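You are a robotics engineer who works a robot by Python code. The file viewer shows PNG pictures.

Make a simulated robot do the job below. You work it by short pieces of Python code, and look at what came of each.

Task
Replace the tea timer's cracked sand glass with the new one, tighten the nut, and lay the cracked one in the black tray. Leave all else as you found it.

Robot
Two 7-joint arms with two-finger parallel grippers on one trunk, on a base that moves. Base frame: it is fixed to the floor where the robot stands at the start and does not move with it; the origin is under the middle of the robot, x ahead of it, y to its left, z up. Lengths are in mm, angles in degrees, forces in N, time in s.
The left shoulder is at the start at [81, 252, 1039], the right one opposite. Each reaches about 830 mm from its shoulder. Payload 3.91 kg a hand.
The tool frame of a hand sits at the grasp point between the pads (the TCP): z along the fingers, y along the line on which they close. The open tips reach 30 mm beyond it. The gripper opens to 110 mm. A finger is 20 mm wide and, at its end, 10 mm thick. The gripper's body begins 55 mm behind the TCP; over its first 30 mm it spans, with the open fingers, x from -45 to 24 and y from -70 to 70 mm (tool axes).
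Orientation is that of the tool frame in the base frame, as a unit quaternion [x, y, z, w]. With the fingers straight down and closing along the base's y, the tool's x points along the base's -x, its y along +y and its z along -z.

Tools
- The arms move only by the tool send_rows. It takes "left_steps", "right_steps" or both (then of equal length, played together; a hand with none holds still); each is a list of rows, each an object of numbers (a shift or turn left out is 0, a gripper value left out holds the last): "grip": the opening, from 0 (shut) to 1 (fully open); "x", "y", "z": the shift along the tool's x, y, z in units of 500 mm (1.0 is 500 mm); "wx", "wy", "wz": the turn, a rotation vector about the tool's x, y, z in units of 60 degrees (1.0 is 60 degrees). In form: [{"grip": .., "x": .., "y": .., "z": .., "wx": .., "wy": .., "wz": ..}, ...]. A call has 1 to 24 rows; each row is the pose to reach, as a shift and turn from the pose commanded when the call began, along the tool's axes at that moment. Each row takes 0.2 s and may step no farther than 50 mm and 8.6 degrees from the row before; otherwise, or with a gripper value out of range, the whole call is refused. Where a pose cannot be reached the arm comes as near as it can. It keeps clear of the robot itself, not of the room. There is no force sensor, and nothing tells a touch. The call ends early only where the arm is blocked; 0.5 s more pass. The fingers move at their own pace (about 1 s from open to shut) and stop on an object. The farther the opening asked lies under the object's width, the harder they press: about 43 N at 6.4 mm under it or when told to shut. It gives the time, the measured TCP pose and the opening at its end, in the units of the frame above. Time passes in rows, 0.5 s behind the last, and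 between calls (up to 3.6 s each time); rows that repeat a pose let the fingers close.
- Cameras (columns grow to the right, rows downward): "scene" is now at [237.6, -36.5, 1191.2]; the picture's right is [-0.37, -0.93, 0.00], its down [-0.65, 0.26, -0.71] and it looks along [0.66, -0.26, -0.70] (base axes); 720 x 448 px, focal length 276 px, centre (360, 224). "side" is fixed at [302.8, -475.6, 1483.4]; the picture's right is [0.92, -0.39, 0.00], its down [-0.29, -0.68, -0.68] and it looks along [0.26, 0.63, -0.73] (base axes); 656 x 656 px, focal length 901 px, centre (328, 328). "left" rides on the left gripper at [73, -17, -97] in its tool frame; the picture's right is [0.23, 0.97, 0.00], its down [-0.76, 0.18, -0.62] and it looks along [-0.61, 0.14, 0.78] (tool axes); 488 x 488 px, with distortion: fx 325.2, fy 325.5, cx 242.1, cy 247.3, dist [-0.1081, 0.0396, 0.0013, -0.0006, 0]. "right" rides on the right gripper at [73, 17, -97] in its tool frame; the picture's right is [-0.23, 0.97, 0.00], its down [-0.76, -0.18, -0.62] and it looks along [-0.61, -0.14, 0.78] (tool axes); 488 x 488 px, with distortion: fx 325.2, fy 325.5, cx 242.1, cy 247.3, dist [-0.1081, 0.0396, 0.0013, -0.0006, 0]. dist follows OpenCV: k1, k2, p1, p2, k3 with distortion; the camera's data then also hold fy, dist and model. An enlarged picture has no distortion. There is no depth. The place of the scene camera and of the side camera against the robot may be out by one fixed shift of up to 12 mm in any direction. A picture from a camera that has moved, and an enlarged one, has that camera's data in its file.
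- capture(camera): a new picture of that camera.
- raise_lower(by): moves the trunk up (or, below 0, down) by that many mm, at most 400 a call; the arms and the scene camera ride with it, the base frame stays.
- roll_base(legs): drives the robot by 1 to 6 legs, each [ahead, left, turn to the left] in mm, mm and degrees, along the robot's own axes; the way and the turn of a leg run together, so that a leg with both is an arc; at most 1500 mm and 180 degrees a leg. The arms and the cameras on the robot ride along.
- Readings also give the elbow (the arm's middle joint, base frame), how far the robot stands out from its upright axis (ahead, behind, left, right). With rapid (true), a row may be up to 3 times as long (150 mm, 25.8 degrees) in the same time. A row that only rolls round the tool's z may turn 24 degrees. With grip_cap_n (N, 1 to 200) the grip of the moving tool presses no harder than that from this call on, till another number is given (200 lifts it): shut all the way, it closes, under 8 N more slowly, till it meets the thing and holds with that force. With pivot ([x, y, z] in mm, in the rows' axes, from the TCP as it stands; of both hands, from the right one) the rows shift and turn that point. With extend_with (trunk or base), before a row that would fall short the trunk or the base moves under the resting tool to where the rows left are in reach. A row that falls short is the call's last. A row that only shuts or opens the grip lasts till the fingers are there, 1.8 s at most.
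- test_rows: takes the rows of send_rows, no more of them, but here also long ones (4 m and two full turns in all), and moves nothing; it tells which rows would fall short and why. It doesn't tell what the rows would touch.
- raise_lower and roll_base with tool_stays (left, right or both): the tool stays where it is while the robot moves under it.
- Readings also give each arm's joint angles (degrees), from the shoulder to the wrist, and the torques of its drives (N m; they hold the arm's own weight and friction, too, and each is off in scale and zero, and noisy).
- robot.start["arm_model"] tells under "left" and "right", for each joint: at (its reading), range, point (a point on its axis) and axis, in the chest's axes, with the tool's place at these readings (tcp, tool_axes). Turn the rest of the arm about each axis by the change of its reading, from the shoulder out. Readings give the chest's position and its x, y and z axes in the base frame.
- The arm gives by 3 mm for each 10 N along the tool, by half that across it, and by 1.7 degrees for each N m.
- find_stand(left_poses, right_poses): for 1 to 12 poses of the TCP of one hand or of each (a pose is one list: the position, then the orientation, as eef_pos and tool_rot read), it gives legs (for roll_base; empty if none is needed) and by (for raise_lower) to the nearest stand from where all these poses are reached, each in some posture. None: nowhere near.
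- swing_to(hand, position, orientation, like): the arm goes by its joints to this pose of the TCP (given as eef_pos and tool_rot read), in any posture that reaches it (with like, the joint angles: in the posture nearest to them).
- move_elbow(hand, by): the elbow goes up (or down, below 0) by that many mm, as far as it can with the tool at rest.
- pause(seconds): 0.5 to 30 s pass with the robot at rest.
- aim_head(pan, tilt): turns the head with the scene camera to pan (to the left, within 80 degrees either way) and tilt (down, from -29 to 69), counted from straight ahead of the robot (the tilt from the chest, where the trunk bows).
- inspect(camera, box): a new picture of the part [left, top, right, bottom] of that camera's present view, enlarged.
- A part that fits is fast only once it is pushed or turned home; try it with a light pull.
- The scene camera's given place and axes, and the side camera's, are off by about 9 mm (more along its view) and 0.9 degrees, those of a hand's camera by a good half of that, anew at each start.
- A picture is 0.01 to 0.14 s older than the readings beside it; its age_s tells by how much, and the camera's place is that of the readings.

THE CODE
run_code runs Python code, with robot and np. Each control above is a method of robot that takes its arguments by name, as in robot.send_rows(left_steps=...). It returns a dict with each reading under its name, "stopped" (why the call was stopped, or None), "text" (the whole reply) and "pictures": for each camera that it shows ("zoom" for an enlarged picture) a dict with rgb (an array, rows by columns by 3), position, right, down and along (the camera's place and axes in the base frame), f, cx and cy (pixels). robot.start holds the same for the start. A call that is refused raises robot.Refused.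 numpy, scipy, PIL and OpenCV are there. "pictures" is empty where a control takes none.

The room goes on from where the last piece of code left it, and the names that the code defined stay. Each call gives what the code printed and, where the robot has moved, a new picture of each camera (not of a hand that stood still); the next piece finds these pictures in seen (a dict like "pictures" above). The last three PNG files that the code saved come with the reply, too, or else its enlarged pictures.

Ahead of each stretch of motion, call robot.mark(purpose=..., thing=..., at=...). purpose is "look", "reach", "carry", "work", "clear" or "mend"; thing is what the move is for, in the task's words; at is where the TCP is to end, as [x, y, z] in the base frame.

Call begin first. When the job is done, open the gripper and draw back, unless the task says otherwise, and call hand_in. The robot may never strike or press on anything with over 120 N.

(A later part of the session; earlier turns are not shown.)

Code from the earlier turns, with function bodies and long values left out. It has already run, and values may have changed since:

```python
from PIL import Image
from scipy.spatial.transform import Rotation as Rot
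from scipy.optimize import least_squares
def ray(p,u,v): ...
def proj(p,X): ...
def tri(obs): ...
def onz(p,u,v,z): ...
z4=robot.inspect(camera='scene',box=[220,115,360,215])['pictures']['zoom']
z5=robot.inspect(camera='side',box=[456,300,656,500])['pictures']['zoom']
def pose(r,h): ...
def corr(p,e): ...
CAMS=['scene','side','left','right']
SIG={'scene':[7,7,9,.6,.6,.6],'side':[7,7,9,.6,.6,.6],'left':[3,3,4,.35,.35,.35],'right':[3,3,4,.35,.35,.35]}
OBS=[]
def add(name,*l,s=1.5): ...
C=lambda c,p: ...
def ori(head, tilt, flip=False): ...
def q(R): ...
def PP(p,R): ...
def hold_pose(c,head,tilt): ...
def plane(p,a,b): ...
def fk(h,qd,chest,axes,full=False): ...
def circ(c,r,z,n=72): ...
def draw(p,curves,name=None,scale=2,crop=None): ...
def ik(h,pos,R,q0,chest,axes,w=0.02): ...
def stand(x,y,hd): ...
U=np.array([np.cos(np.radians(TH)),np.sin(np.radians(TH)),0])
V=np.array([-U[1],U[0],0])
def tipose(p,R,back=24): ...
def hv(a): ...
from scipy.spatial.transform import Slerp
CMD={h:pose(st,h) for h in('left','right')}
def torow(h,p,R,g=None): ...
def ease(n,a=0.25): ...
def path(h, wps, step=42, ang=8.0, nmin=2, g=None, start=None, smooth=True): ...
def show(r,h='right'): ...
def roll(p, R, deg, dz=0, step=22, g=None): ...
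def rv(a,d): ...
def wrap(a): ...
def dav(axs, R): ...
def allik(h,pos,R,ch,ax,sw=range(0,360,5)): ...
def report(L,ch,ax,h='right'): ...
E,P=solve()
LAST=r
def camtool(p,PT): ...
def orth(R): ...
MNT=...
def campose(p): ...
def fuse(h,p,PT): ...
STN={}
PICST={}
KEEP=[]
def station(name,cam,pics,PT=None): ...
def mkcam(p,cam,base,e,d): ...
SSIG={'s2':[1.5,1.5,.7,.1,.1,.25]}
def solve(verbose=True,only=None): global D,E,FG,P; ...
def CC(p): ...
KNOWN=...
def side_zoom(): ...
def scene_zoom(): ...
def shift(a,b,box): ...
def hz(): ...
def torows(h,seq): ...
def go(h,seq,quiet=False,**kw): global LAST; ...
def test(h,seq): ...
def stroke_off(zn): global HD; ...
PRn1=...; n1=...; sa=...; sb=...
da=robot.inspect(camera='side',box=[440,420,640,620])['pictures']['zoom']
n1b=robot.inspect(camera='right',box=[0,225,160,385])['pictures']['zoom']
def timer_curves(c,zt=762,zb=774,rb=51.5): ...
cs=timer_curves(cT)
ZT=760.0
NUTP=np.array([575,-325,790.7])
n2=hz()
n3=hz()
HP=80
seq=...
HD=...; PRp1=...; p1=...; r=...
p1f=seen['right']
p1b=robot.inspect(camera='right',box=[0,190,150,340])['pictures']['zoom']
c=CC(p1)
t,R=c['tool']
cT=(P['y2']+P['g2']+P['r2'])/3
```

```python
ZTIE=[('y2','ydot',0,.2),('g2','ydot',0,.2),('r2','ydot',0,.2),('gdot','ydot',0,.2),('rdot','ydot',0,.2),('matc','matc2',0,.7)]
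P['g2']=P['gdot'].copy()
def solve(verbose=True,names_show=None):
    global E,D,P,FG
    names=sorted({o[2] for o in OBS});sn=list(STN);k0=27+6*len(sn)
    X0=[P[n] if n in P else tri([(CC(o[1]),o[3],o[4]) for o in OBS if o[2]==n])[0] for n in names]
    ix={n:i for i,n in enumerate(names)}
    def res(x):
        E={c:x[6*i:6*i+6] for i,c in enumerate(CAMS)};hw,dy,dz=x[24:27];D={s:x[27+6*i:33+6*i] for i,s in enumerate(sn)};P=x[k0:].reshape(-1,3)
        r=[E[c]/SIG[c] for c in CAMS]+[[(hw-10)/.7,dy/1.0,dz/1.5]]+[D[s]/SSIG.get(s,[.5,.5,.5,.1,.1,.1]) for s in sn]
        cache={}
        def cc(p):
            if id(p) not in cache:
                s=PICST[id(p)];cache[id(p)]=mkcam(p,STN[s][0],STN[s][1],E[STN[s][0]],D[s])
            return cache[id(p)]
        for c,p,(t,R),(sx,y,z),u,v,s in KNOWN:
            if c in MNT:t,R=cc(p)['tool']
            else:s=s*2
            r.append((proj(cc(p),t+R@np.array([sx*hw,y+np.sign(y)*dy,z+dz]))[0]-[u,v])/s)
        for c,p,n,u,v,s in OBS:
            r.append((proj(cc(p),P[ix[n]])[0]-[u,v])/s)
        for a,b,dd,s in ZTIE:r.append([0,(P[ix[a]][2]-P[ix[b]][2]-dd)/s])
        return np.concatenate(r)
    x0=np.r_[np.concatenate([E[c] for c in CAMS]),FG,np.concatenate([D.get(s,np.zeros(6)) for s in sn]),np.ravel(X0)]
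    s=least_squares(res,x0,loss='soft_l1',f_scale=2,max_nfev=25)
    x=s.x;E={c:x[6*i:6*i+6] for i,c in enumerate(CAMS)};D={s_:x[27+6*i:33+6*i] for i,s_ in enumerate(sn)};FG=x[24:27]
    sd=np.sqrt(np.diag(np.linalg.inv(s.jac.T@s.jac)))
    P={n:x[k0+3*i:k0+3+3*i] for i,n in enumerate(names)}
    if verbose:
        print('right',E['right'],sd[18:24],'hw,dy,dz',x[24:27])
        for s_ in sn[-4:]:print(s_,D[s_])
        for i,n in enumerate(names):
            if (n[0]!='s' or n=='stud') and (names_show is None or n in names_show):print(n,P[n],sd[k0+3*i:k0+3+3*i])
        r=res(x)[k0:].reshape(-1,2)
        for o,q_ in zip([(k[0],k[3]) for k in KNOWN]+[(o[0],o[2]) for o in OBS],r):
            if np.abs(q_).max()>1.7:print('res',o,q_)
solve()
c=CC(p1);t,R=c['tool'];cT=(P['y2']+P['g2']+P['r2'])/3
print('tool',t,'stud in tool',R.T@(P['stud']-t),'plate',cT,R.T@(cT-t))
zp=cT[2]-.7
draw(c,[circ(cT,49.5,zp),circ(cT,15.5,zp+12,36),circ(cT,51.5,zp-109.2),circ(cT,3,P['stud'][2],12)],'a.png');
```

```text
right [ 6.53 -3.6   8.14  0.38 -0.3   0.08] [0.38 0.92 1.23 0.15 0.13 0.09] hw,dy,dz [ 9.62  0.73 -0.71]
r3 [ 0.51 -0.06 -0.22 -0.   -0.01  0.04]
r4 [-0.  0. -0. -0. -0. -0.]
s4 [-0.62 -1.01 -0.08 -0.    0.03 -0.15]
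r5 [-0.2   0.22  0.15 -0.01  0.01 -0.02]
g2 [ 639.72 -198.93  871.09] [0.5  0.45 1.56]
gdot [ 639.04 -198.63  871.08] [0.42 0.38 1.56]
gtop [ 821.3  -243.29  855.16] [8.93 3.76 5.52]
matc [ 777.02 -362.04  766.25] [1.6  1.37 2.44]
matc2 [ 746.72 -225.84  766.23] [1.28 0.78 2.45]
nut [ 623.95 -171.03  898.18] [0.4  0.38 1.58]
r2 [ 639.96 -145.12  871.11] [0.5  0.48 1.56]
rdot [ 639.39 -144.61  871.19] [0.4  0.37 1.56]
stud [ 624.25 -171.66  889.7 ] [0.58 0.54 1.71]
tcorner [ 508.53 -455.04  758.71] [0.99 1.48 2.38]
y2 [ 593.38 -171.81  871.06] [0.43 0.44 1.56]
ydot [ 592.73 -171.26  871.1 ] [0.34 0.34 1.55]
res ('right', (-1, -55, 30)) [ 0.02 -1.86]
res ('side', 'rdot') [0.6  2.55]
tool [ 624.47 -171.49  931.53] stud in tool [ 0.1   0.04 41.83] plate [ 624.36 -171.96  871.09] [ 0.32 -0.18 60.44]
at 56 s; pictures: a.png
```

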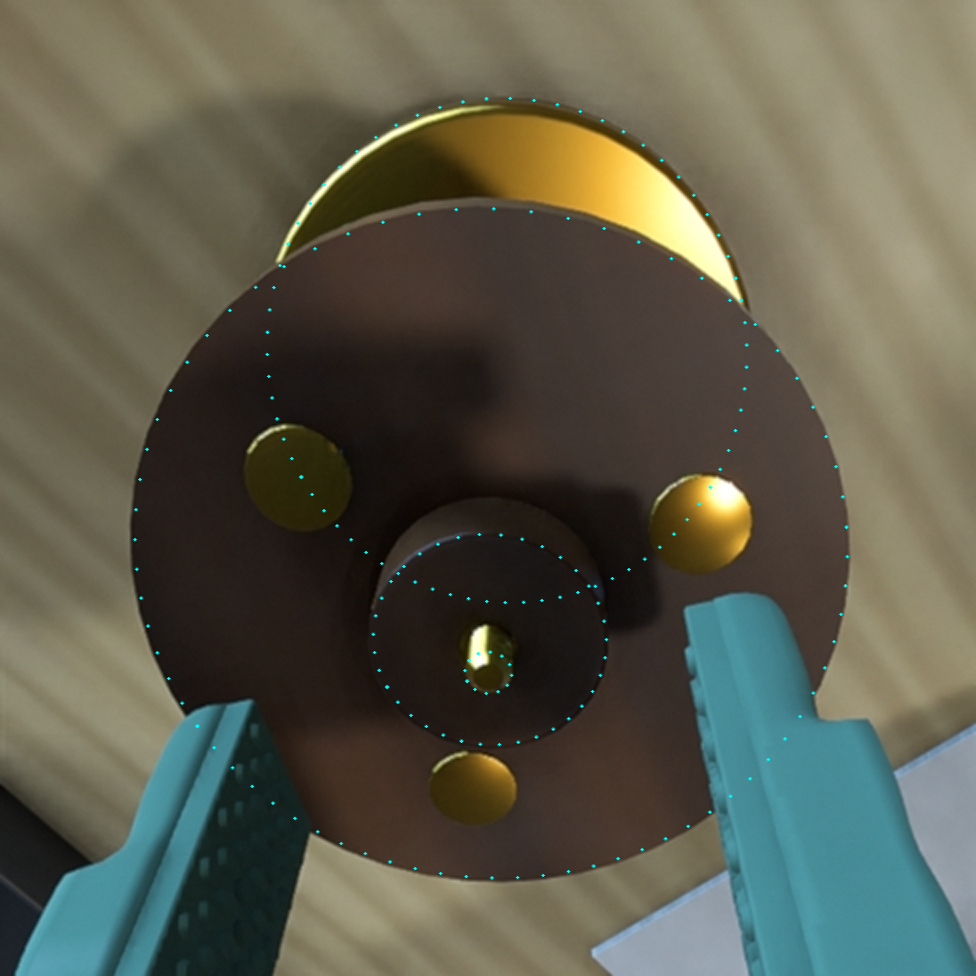

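```python
CMD['right']=(t.copy(),CMD['right'][1])
AX=np.array([624.3,-171.8]);pp=np.r_[AX,902.7];Rp=ori(HP,0)
robot.mark(purpose='reach',thing='top plate',at=[float(a) for a in pp])
r=go('right',path('right',[(pp,Rp)],step=12,g=0.39)+[(pp,Rp,0.0)])
def hzp(): return robot.inspect(camera='right',box=[80,20,380,320])['pictures']['zoom']
p2=hzp();PRp2=pose(LAST,'right');d_p2=side_zoom();s_p2=scene_zoom()
robot.mark(purpose='carry',thing='top plate',at=[690,-315,806])
r=go('right',path('right',[(pp+[0,0,14],Rp)],step=5))
p3=hzp();PRp3=pose(LAST,'right');s_p3=scene_zoom();d_p3=side_zoom()
Image.fromarray(np.hstack([p2['rgb'],p3['rgb']])).save('a.png');Image.fromarray(np.hstack([s_p2['rgb'],s_p3['rgb']])).save('b.png');Image.fromarray(np.hstack([d_p2['rgb'],d_p3['rgb']])).save('c.png')
```

```text
right t 57.9 stop None pos [ 622.8 -172.   902.7] err [-1.5 -0.2  0. ] rot err [-0.07  0.09 -0.14] w 30.2
  q [-18.0, 103.4, 55.6, 110.7, 98.9, -90.2, -19.5] tq [12.21, 5.52, 8.26, -0.56, 0.0, -0.02, 0.03] elb [444.8, -423.9, 1086.7] chest [76.3, 22.8, 1048.7]
right t 59.0 stop None pos [ 623.9 -173.4  916.3] err [-0.4 -1.6 -0.4] rot err [-0.16  0.01  0.02] w 30.2
  q [-16.6, 103.7, 56.1, 110.1, 100.0, -91.8, -19.7] tq [12.17, 6.24, 8.48, -1.11, 0.03, -0.12, 0.03] elb [444.4, -422.6, 1090.4] chest [76.3, 22.7, 1048.8]
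at 59 s; pictures: scene, right, side, a.png, b.png, c.png
```

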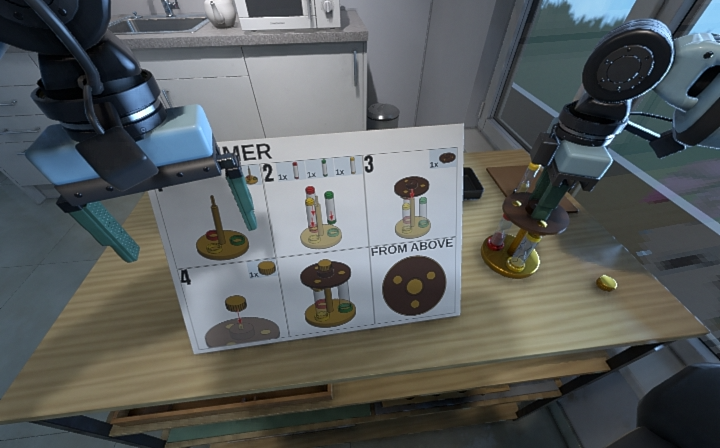

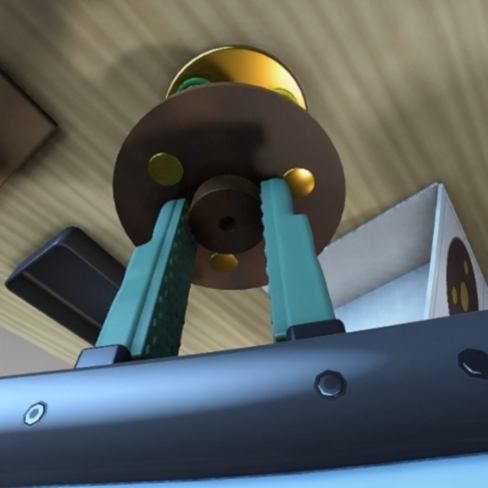

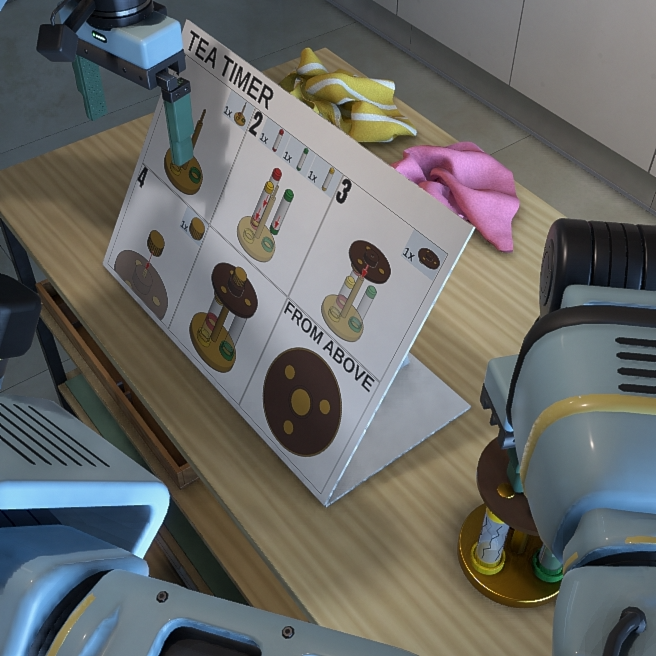

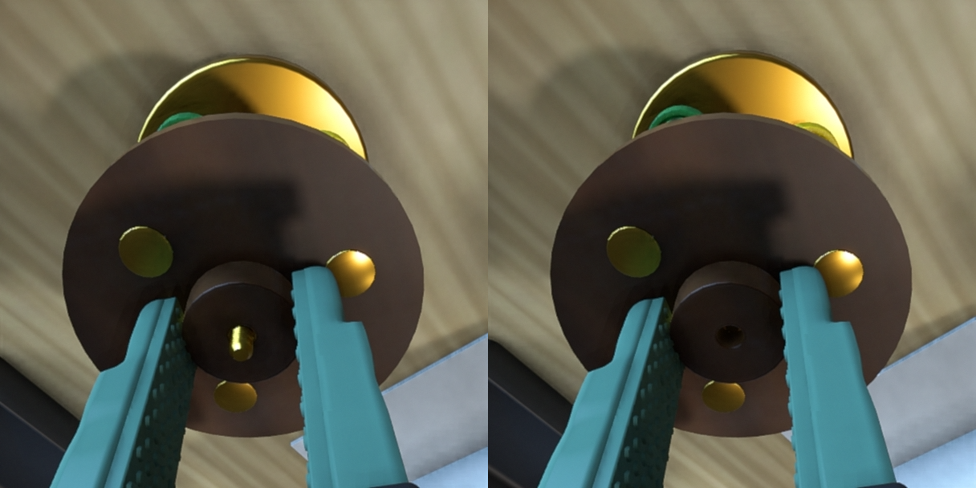

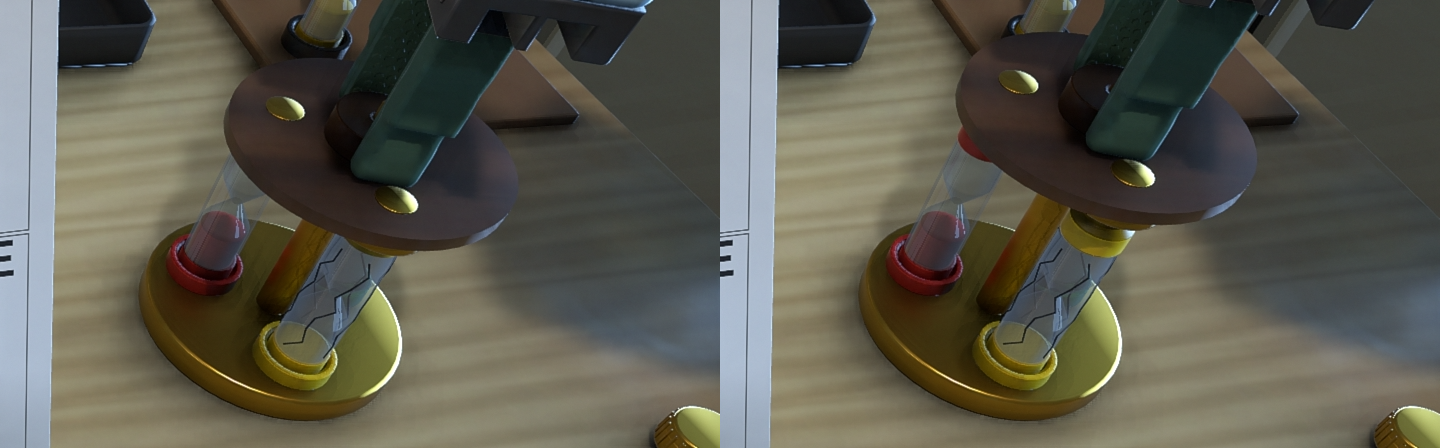

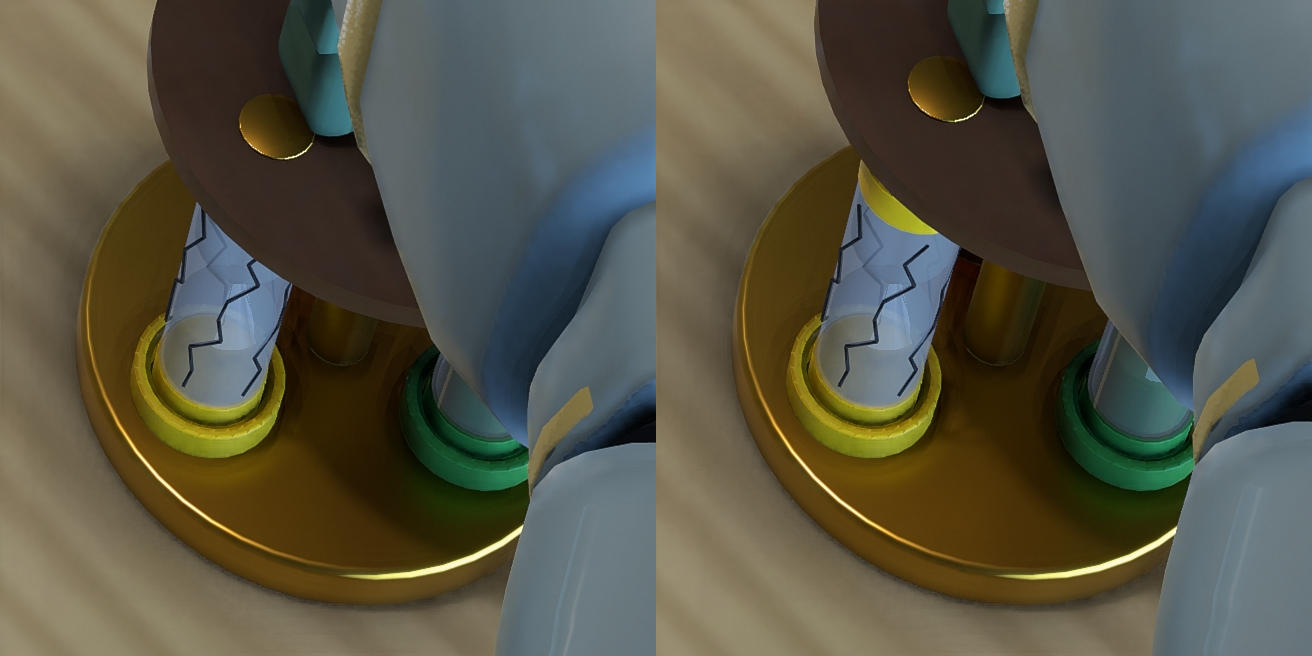

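```python
PLP=np.array([688,-315,806.0])
seq=path('right',[(pp+[0,0,42],Rp),(pp+[8,-18,52],Rp),(np.array([668,-275,945]),Rp),(np.array([685,-310,890]),Rp),(PLP+[0,0,40],Rp),(PLP+[0,0,8],Rp)],step=30)
r=test('right',seq)
if 'short' not in r['text']:
    r=go('right',seq)
    p4=hzp();PRp4=pose(LAST,'right');sc=robot.inspect(camera='scene',box=[470,170,680,300])['pictures']['zoom']
    db=robot.inspect(camera='side',box=[440,420,640,620])['pictures']['zoom']
```

```text
every row is in reach
right t 61.6 stop None pos [ 687.6 -316.6  812.9] err [-0.4 -1.6 -1.1] rot err [-0.07  0.09  0.02] w 30.2
  q [-19.2, 94.3, 44.2, 90.8, 92.4, -81.4, -47.1] tq [10.75, 7.15, 8.65, -0.08, -0.1, -0.05, 0.08] elb [417.0, -451.7, 1049.2] chest [76.3, 22.7, 1048.7]
at 62 s; pictures: scene, right, side, 133_zoom.png, 134_zoom.png, 135_zoom.png
```

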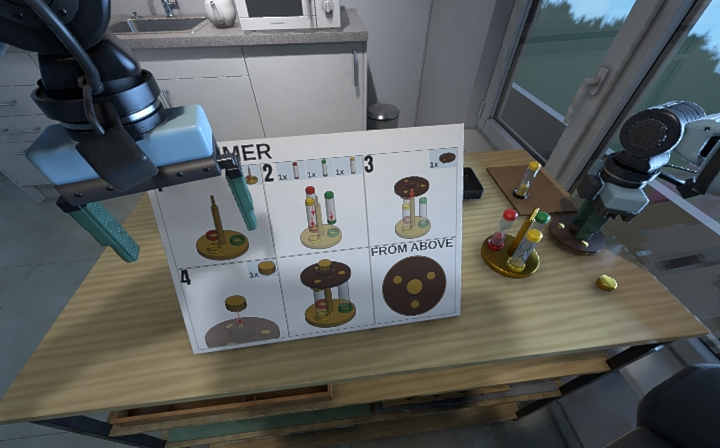

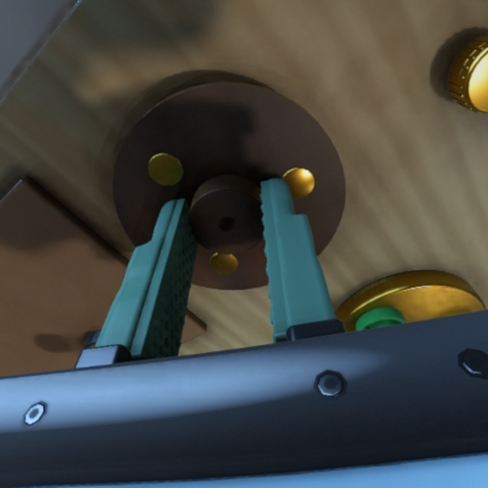

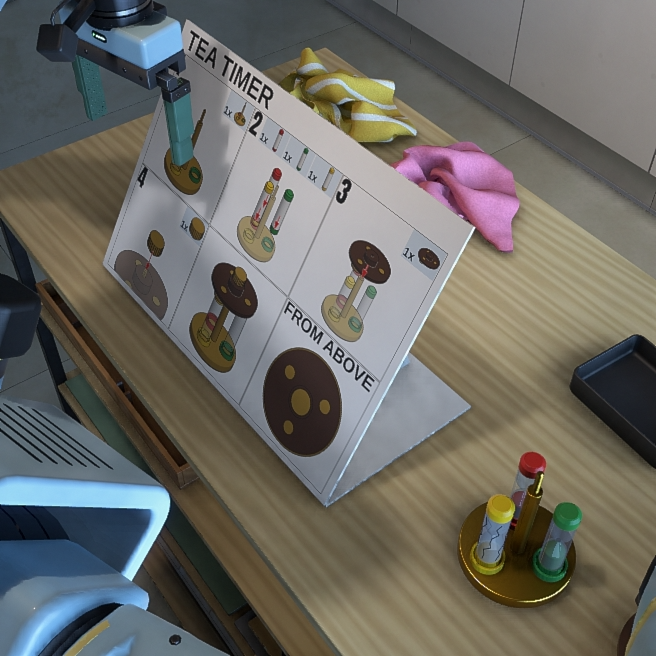

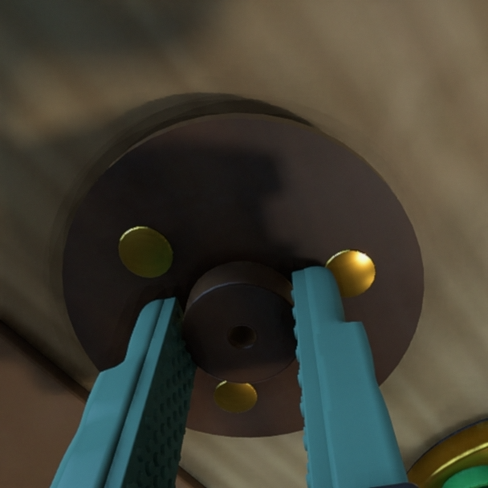

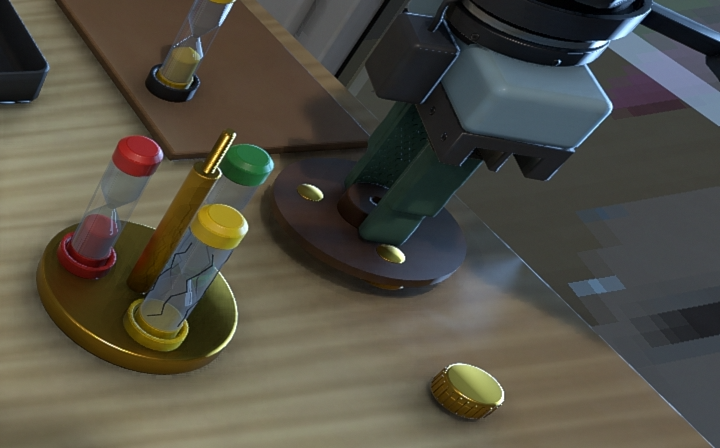

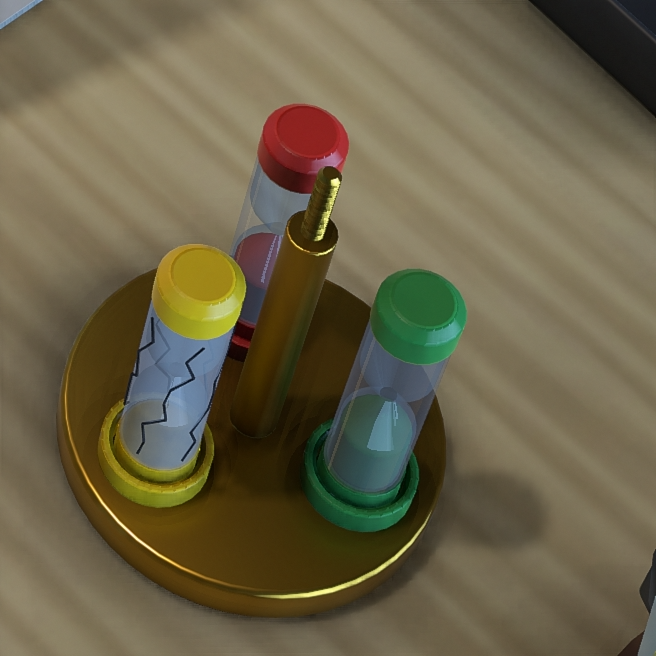

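```python
r=go('right',path('right',[(PLP,Rp)],step=4)+[(PLP,Rp,None)])
p5=hzp();print('plate in hand',shift(p4,p5,(110,220,180,285)))
PICST[id(db)]='d0';KEEP.append(db);station('s5','scene',[sc]);SSIG['s5']=SSIG['s4'];D['s5']=D['s4'].copy()
add('ytop',('side',db,201,275),('scene',sc,223,218),s=2);add('gtop2',('side',db,419,299),('scene',sc,249,156),s=2);add('rtop',('side',db,305,132),('scene',sc,140,149),s=2)
add('stud',('side',db,330,173),('scene',sc,229,133),s=2)
add('matc2',('scene',sc,171,155),s=3)
solve(names_show=['ytop','gtop2','rtop','stud','y2','g2','r2'])
print('nut',onz(CC(sc),474,383,ZT+15.5))
for zr_ in (785,788,791):
  print(zr_)
  for n,p,u,v in [('FR',z4,425,216),('NR',z4,494,288),('NL',z5,388,225),('FL',z5,595,113),('NR',p1b,222,143),('FR',p1b,44,272)]:
    X=onz(CC(p),u,v,zr_);print(' ',n,X[:2],(X@U).round(1),(X@V).round(1))
```

```text
right t 62.2 stop None pos [ 687.1 -314.4  806. ] err [-0.9  0.6  0. ] rot err [-0.07  0.09  0.02] w 30.2
  q [-19.9, 94.6, 43.5, 90.8, 92.6, -80.0, -46.9] tq [10.45, 7.06, 8.66, -0.19, -0.06, -0.03, -0.02] elb [418.8, -454.0, 1049.9] chest [76.3, 22.8, 1048.7]
plate in hand (np.float32(0.0), np.float32(0.0), 1.0)
right [ 6.55 -3.59  8.14  0.38 -0.31  0.08] [0.38 0.92 1.23 0.15 0.13 0.09] hw,dy,dz [ 9.62  0.74 -0.71]
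r4 [-0. -0.  0. -0.  0. -0.]
s4 [-0.53 -0.88 -0.08 -0.    0.03 -0.12]
r5 [-0.19  0.23  0.15 -0.01  0.01 -0.02]
s5 [-0.41 -0.54  0.   -0.01  0.01 -0.18]
g2 [ 639.75 -198.92  871.04] [0.5  0.45 1.56]
gtop2 [ 639.12 -197.56  862.42] [0.92 0.74 2.07]
r2 [ 639.99 -145.09  871.05] [0.5  0.48 1.56]
rtop [ 639.71 -144.24  861.9 ] [0.95 0.81 2.08]
stud [ 624.29 -171.55  889.6 ] [0.53 0.5  1.67]
y2 [ 593.39 -171.79  871.  ] [0.43 0.44 1.56]
ytop [ 593.27 -170.82  862.17] [0.82 0.73 2.  ]
res ('right', (-1, -55, 30)) [ 0.02 -1.85]
res ('side', 'rdot') [0.61 2.6 ]
nut [ 575.97 -325.93  775.5 ]
785
  FR [ 895.88 -134.09] 839.8 -339.5
  NR [ 809.53 -152.65] 751.5 -337.4
  NL [780.48 -22.69] 753.6 -204.3
  FL [869.73  -8.29] 843.8 -211.1
  NR [ 804.52 -147.16] 747.9 -330.9
  FR [ 895.44 -130.1 ] 840.3 -335.5
788
  FR [ 891.11 -133.39] 835.3 -337.7
  NR [ 805.39 -151.81] 747.7 -335.6
  NL [778.47 -24.61] 751.2 -205.7
  FL [867.34 -10.27] 841.0 -212.5
  NR [ 801.78 -148.29] 745.0 -331.4
  FR [ 891.55 -131.44] 836.2 -335.9
791
  FR [ 886.34 -132.68] 830.9 -335.9
  NR [ 801.25 -150.97] 743.9 -333.8
  NL [776.46 -26.53] 748.8 -207.1
  FL [864.95 -12.25] 838.2 -213.8
  NR [ 799.05 -149.42] 742.1 -331.8
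  FR [ 887.65 -132.78] 832.1 -336.3
at 62 s; pictures: scene, right, side, 138_zoom.png
```

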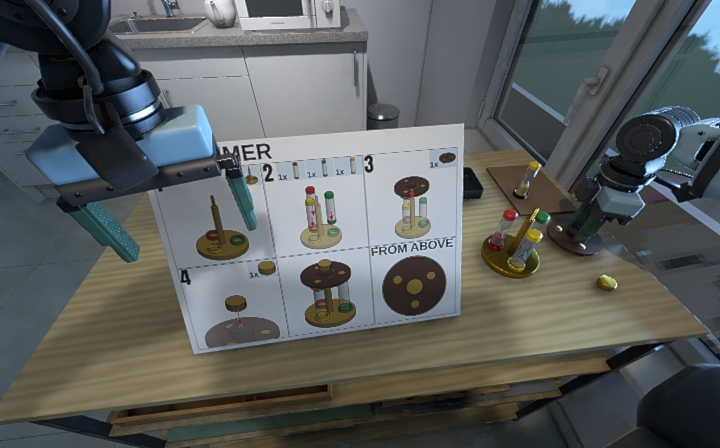

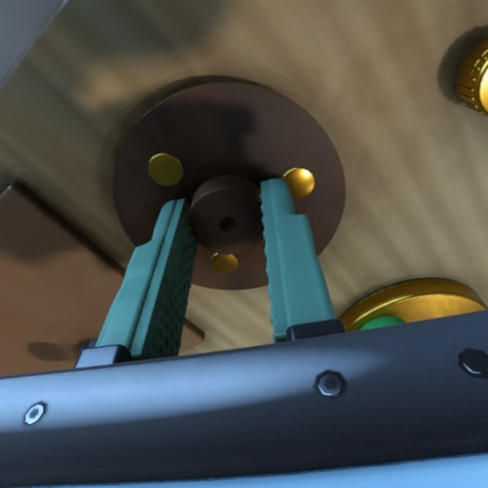

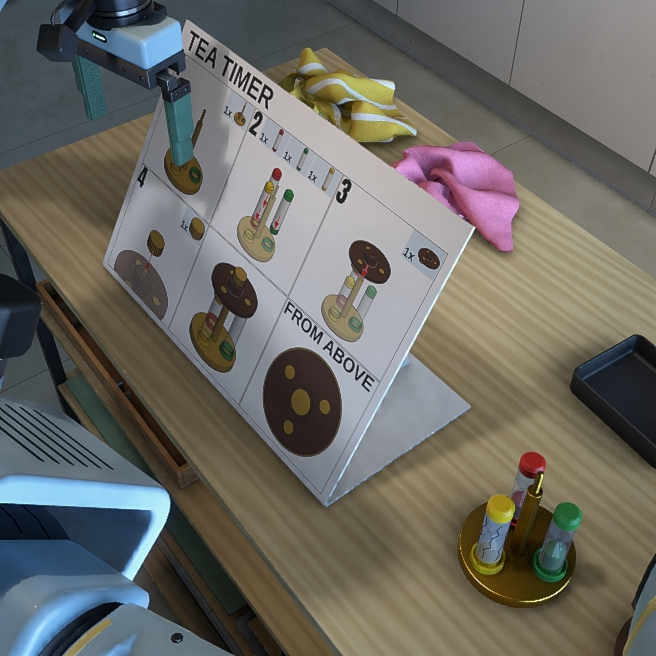

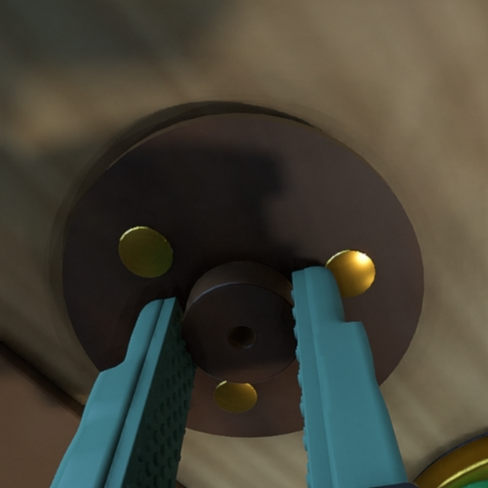

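```python
PLP=np.array([688,-315,803.0])
r=go('right',[(PLP,Rp,None)])
def hand_pts(w):
    L=[]
    for s in(1,-1):
        for z in(-45,-30,-15,0,12,25):
            for x in(-5,5):L.append((x,s*(w/2+(5 if z>0 else 8)),z,5 if z>0 else 8))
    for x in(-40,-10,19):
        for y in(-65,-33,0,33,65):
            for z in(-60,-80):L.append((x,y,z,6))
    for y in(-35,0,35):L.append((-8,y,-105,35))
    L+=[(0,0,-135,46),(0,0,-190,68),(80,18,-106,32)]
    return np.array(L,float)
ENV={'red':(639.7,-144.5,11.5,862),'green':(639.3,-198,11.5,862),'post':(624.3,-171.5,7,890),'base':(624.3,-171.5,52,782),'yellow':(593.3,-171.2,11.5,862),'new':(822,-243,12,857),'nut':(576,-326,13,776),'plate':(688,-315,50,786)}
def envdist(X,skip=()):
    out={}
    for n,(x,y,r_,zt) in ENV.items():
        if n in skip:continue
        a=np.hypot(X[:,0]-x,X[:,1]-y)-r_;b=X[:,2]-zt;out[n]=np.where((a>0)|(b>0),np.hypot(np.maximum(a,0),np.maximum(b,0)),np.maximum(a,b))
    out['table']=X[:,2]-ZT
    u,v,z=X@U,X@V,X[:,2]
    du=np.maximum(np.maximum((456+(z-763)*0.575-u)*0.867,u-650),0);out['sheet']=np.sqrt(du**2+np.maximum(-174-v,0)**2+np.maximum(z-1027,0)**2)
    if 'tray' not in skip:out['tray']=np.sqrt(np.maximum(abs(u-793)-50,0)**2+np.maximum(abs(v+271)-71,0)**2+np.maximum(z-788,0)**2)
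    return out
def clear(seq,w,skip=(),extra=None):
    H=hand_pts(w)
    if extra is not None:H=np.vstack([H,extra])
    best={}
    for i,(p,R,_) in enumerate(seq):
        for n,d in envdist(p+H[:,:3]@R.T,skip).items():
            d=d-H[:,3];k=d.argmin()
            if n not in best or d[k]<best[n][0]:best[n]=(round(float(d[k])),i,tuple(int(a) for a in H[k,:3]))
    print({n:b for n,b in best.items() if b[0]<45})
Rg=ori(30,60);G=np.array([593.3,-171.2,838]);tg=G-25*Rg[:,2];pre=tg-40*Rg[:,2]
seq=path('right',[(PLP+[0,0,30],Rp),(np.array([650,-305,885]),ori(68,15)),(np.array([570,-255,900]),ori(42,45)),(pre,Rg)],step=40,g=0.38)
print(len(seq));clear(seq,44);test('right',seq+[(tg,Rg,None)]);clear([(tg,Rg,None)],42)
Rt=ori(95,30,True);GT=np.array([834,-78,ZT+3+11.5])-20*hv(95);tt=GT-25*Rt[:,2]
print(np.degrees(Rot.from_matrix(Rt@Rg.T).as_rotvec()))
report([('old',tg,Rg),('tray',tt,Rt),('trayup',tt+[0,0,60],Rt)],np.array(LAST['chest position']),np.array(LAST['chest axes']))
```

```text
right t 62.6 stop None pos [ 688.9 -315.6  805.1] err [ 0.9 -0.6  2.1] rot err [-0.16  0.01  0.02] w 30.2
  q [-20.1, 94.6, 43.4, 90.8, 92.6, -79.6, -46.9] tq [8.28, 7.2, 7.09, -0.19, 0.12, 0.23, -0.03] elb [418.8, -454.0, 1049.9] chest [76.0, 22.8, 1048.8]
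12
{'green': (44, 10, (-5, -27, 25)), 'yellow': (23, 10, (-5, 27, 25)), 'plate': (3, 0, (-5, 27, 25)), 'table': (29, 0, (-5, 27, 25))}
right hand would fall short: row 11, 12, 13 (row 11: joint 4 at its end (1 is at the shoulder); short by 23.0 mm and 6.0 degrees; the last pose is in reach with the trunk moved by 50.0 mm; with extend_with the robot looks for a place from which the rows are in reach)
{'red': (41, 0, (-5, -26, 25)), 'green': (15, 0, (-5, -26, 25)), 'post': (14, 0, (-5, -26, 25)), 'yellow': (10, 0, (5, -26, 25)), 'table': (42, 0, (80, 18, -106))}
[ 47.77  91.77 -87.26]
   old A w- 20 mg 9 [ 82. 106. -81. 135.  -7. -28.  98.] elb [ 331. -499. 1085.] v -562
   old A w+ 17 mg 9 [ 147.  114. -131.  135. -153.   32. -130.] elb [ 280. -511.  975.] v -562
   old B w- 49 mg 9 [-53.  71.  63. 135.  16. -29.  67.] elb [ 299. -512. 1020.] v -568
   old B w+ 40 mg 9 [ -33.   66.   49.  135. -153.   32. -130.] elb [ 280. -511.  975.] v -562
   tray A w- 10 mg 4 [-62. 143.  72.  15. 140. -81.  86.] elb [ 544. -209. 1002.] v -330
   tray A w+ 15 mg 4 [-62. 143.  72.  15. -40.  81. -94.] elb [ 544. -209. 1002.] v -330
   tray B w- 56 mg 13 [115.  37. -87.  15. 120. -83.  88.] elb [ 544. -209.  998.] v -331
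   tray B w+ 52 mg 13 [115.  37. -87.  15. -60.  83. -92.] elb [ 544. -209.  998.] v -331
   trayup A w- 17 mg 7 [-59. 140.  93.  20. 118. -87.  93.] elb [ 545. -224. 1028.] v -345
   trayup A w+ 22 mg 7 [-59. 140.  93.  20. -62.  87. -87.] elb [ 545. -224. 1028.] v -345
   trayup B w- 57 mg 18 [122.  40. -93.  20. 123. -86.  92.] elb [ 545. -224. 1030.] v -345
   trayup B w+ 52 mg 18 [122.  40. -93.  20. -57.  86. -88.] elb [ 545. -224. 1030.] v -345
at 63 s; pictures: scene, side
```

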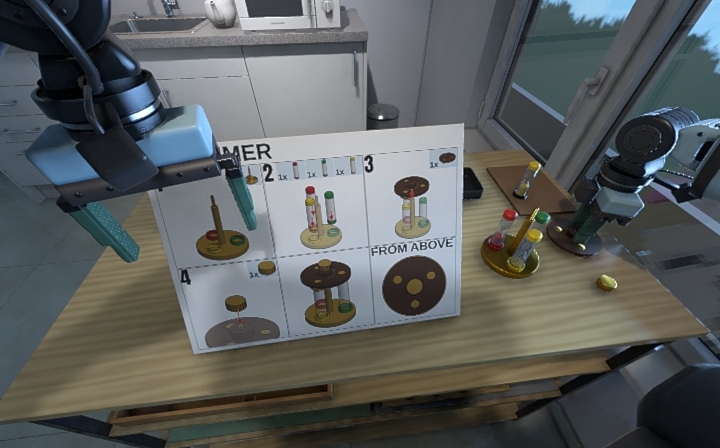

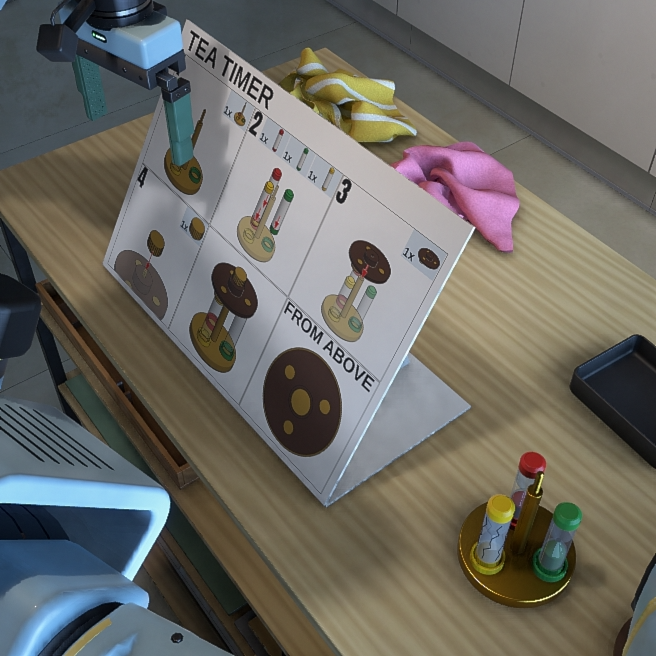

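```python
def plan_old(hg,tau,ht):
    Rg=ori(hg,tau);G=np.array([593.3,-171.2,838]);tg=G-25*Rg[:,2];pre=tg+[0,0,36]-8*Rg[:,2]
    w1_=[(PLP+[0,0,30],Rp),(np.array([660,-300,885]),ori(70,13)),(np.array([600,-245,905]),ori(48,42)),(pre,Rg)]
    Rt=ori(ht,90-tau,True);GT=np.array([830,-79,ZT+3+11.5])-20*hv(ht);tt=GT-25*Rt[:,2]
    sl=Slerp([0,1],Rot.from_matrix([Rg,Rt]));f=lambda a:sl(a).as_matrix()
    w2_=[(tg+[0,0,30],Rg),(tg+[0,0,90],f(.08)),(np.array([650,-170,985]),f(.35)),(np.array([760,-135,950]),f(.7)),(tt+[0,0,70],f(.97)),(tt+[0,0,15],Rt)]
    return Rg,tg,pre,Rt,tt,w1_,w2_
for a in((35,60,90),(38,55,90)):
    Rg,tg,pre,Rt,tt,w1_,w2_=plan_old(*a)
    test('right',[(p,R,None) for p,R in w1_+[(tg,Rg)]+w2_+[(tt,Rt)]])
    clear(path('right',w1_),44)
    gl=np.array([np.r_[Rg.T@(np.array([593.3,-171.2,z])-tg),11.5] for z in range(780,860,10)])
    clear(path('right',w2_,start=(tg,Rg))[3:],23,skip=('yellow',),extra=gl)
```

```text
right hand would fall short: row 4, 6, 7, 8 (row 4: joint 4 at its end (1 is at the shoulder); short by 9.0 mm and 3.0 degrees; another posture of the arm reaches the last pose; with extend_with the robot looks for a place from which the rows are in reach)
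{'green': (22, 10, (5, -27, 25)), 'post': (19, 11, (-5, -27, 25)), 'yellow': (12, 10, (5, 27, 25)), 'plate': (3, 0, (-5, 27, 25)), 'table': (29, 0, (-5, 27, 25))}
{'red': (24, 1, (50, 0, 54)), 'green': (36, 0, (50, 0, 54)), 'post': (3, 1, (41, 0, 49)), 'new': (38, 17, (-8, 0, -105)), 'table': (18, 17, (50, 0, 54)), 'tray': (-10, 17, (50, 0, 54))}
every row is in reach
{'green': (21, 9, (5, -27, 25)), 'post': (17, 10, (-5, -27, 25)), 'yellow': (12, 9, (5, 27, 25)), 'plate': (3, 0, (-5, 27, 25)), 'table': (29, 0, (-5, 27, 25))}
{'red': (24, 1, (47, 0, 58)), 'green': (36, 0, (47, 0, 58)), 'post': (4, 1, (39, 0, 52)), 'new': (27, 17, (-8, 0, -105)), 'table': (18, 17, (47, 0, 58)), 'tray': (-10, 17, (47, 0, 58))}
at 63 s; pictures: scene, side
```

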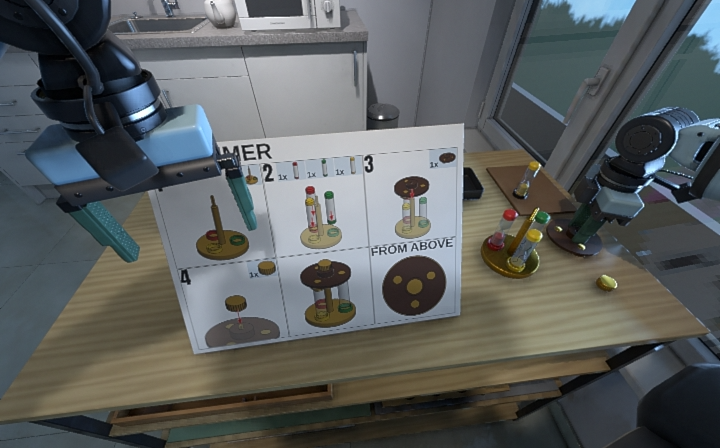

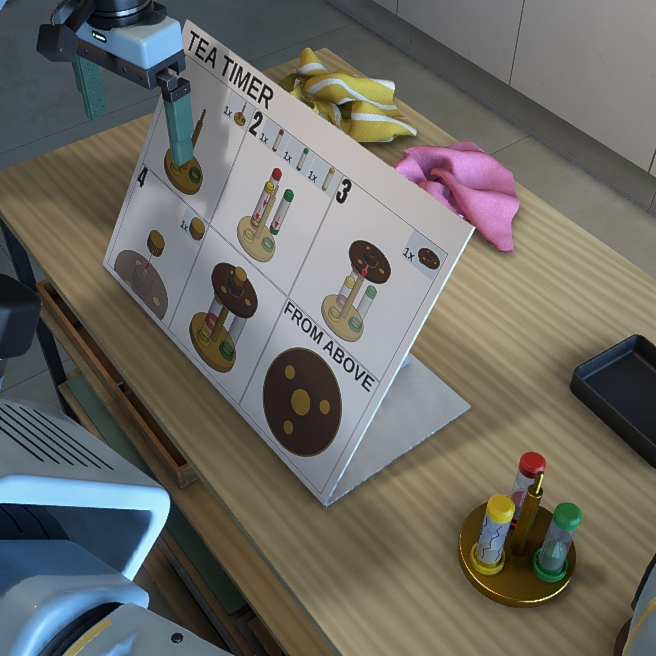

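```python
Rg,tg,pre,Rt,tt,w1_,w2_=plan_old(38,55,90)
robot.mark(purpose='clear',thing='top plate',at=[688,-315,835])
r=go('right',[(PLP+[0,0,1.5],Rp,0.42)])
p6=hzp();PRp6=pose(LAST,'right')
seq=path('right',w1_,step=40)
r=test('right',seq)
if 'short' not in r['text']:
    robot.mark(purpose='reach',thing='cracked sand glass',at=[float(a) for a in tg])
    r=go('right',seq)
    o1=robot.inspect(camera='right',box=[110,20,370,280])['pictures']['zoom'];PRo1=pose(LAST,'right');so1=scene_zoom()
```

```text
right t 63.2 stop None pos [ 687.1 -315.1  804.4] err [-0.9 -0.1 -0.1] rot err [-0.09 -0.07 -0.14] w 46.1
  q [-20.1, 94.6, 43.3, 90.8, 92.6, -79.5, -46.9] tq [9.87, 7.15, 8.38, -0.2, -0.03, -0.06, -0.05] elb [418.8, -454.0, 1049.9] chest [76.2, 22.8, 1048.7]
every row is in reach
right t 66.0 stop None pos [ 572.2 -187.6  891.5] err [ 0.2   0.24 -1.43] rot err [ 0.16  0.03 -0.16] w 46.1
  q [-9.0, 51.4, 51.7, 143.8, 62.4, -59.2, 13.9] tq [1.87, 6.27, 6.34, 2.04, -0.08, 0.77, -0.03] elb [246.7, -485.3, 888.8] chest [77.0, 23.0, 1052.2]
at 66 s; pictures: scene, right, side, 147_zoom.png, 150_zoom.png, 151_zoom.png
```

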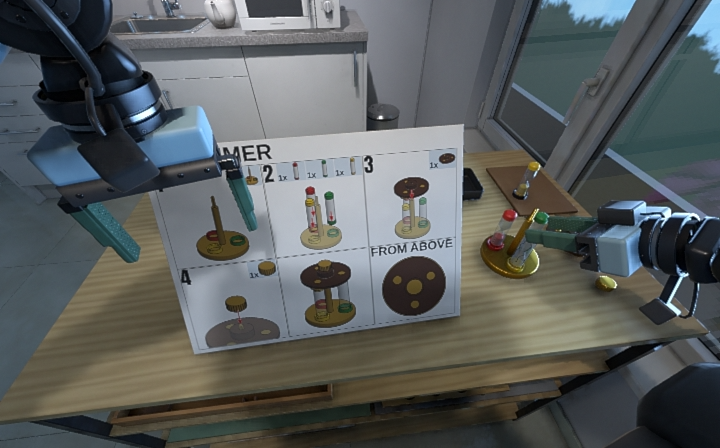

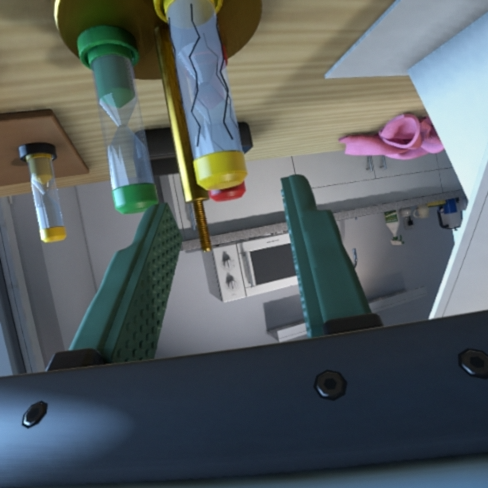

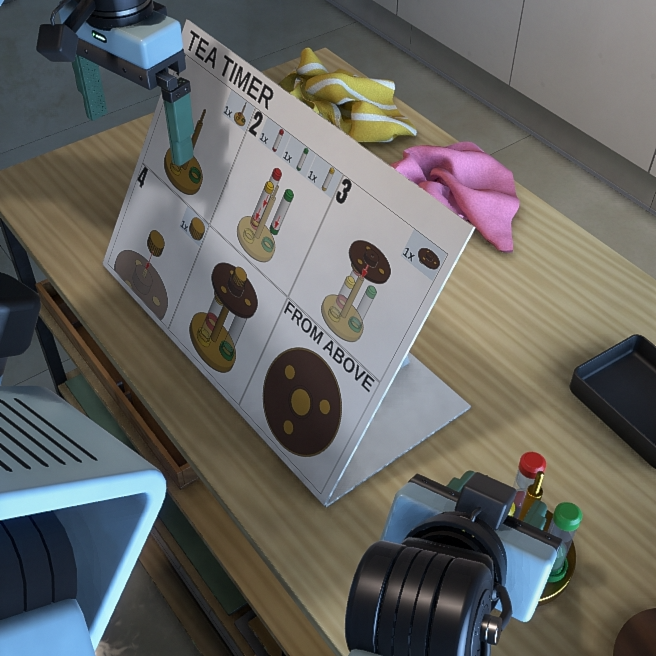

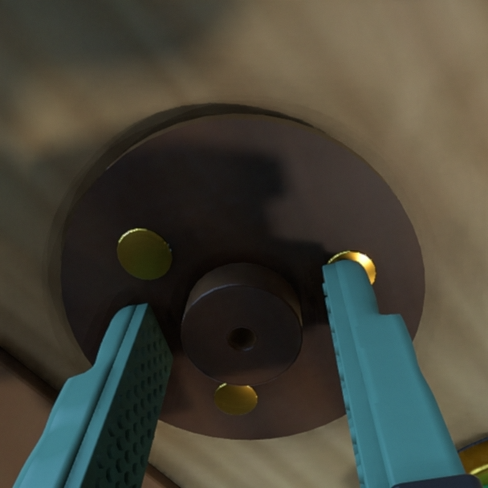

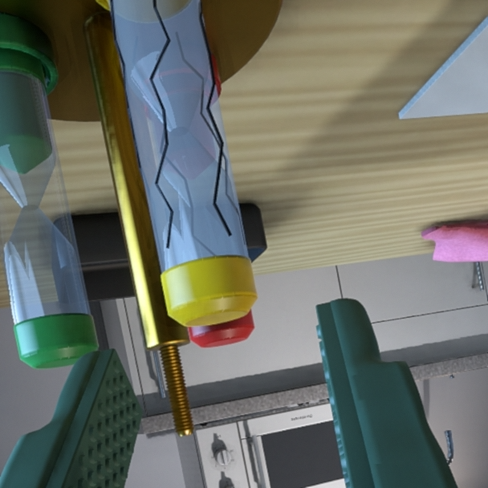

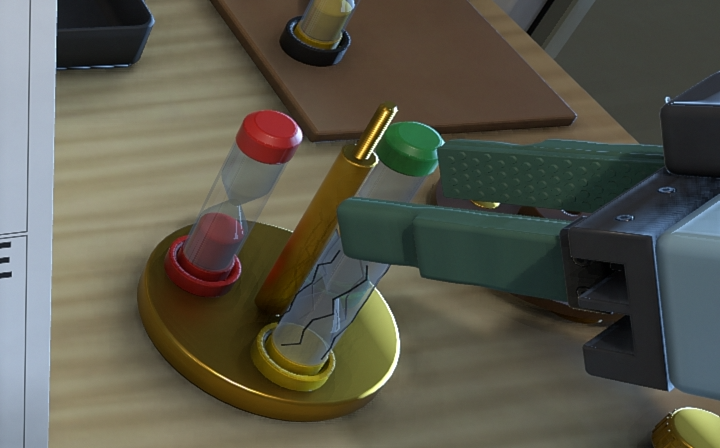

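```python
o1f=seen['right'];o1b=robot.inspect(camera='right',box=[0,120,130,250])['pictures']['zoom']
station('r6','right',[o1,o1f,o1b],PRo1)
add('stud',('right',o1,186,434.5),s=2)
add('matc2',('right',o1f,50,111),s=2)
solve(names_show=['stud','ytop'])
def glass(c,z0,z1,r=11.5): return [circ(c,r,z0,24),circ(c,r,z0+12,24),circ(c,r,z1-12,24),circ(c,r,z1-3,24),circ(c,r-3,z1,24)]
cs=[]
for k in('y2','g2'):cs+=glass(P[k],773.5,862)
draw(CC(o1),cs,'a.png');draw(CC(o1b),glass([822,-243],768,856.5),'b.png')
t,R=CC(o1)['tool'];print(t,CMD['right'][0],R.T@(np.r_[P['y2'][:2],838]-t))
```

```text
right [ 6.53 -3.95  8.83  0.4  -0.3   0.07] [0.37 0.81 1.   0.15 0.13 0.09] hw,dy,dz [ 9.61  0.67 -0.08]
s4 [-0.53 -0.95 -0.03  0.    0.03 -0.12]
r5 [-0.25  0.15  0.14 -0.02  0.01 -0.03]
s5 [-0.38 -0.69  0.09 -0.01  0.01 -0.19]
r6 [ 0.08  0.17 -0.12  0.   -0.02  0.02]
stud [ 624.03 -171.8   889.46] [0.5  0.43 1.06]
ytop [ 593.08 -171.03  861.82] [0.81 0.71 1.6 ]
res ('right', (-1, -55, 30)) [-0.08 -1.81]
res ('side', 'rdot') [0.59 2.63]
[ 572.59 -187.67  890.97] [ 572.   -187.84  892.93] [28.52 -0.44 51.69]
at 66 s; pictures: a.png, b.png
```

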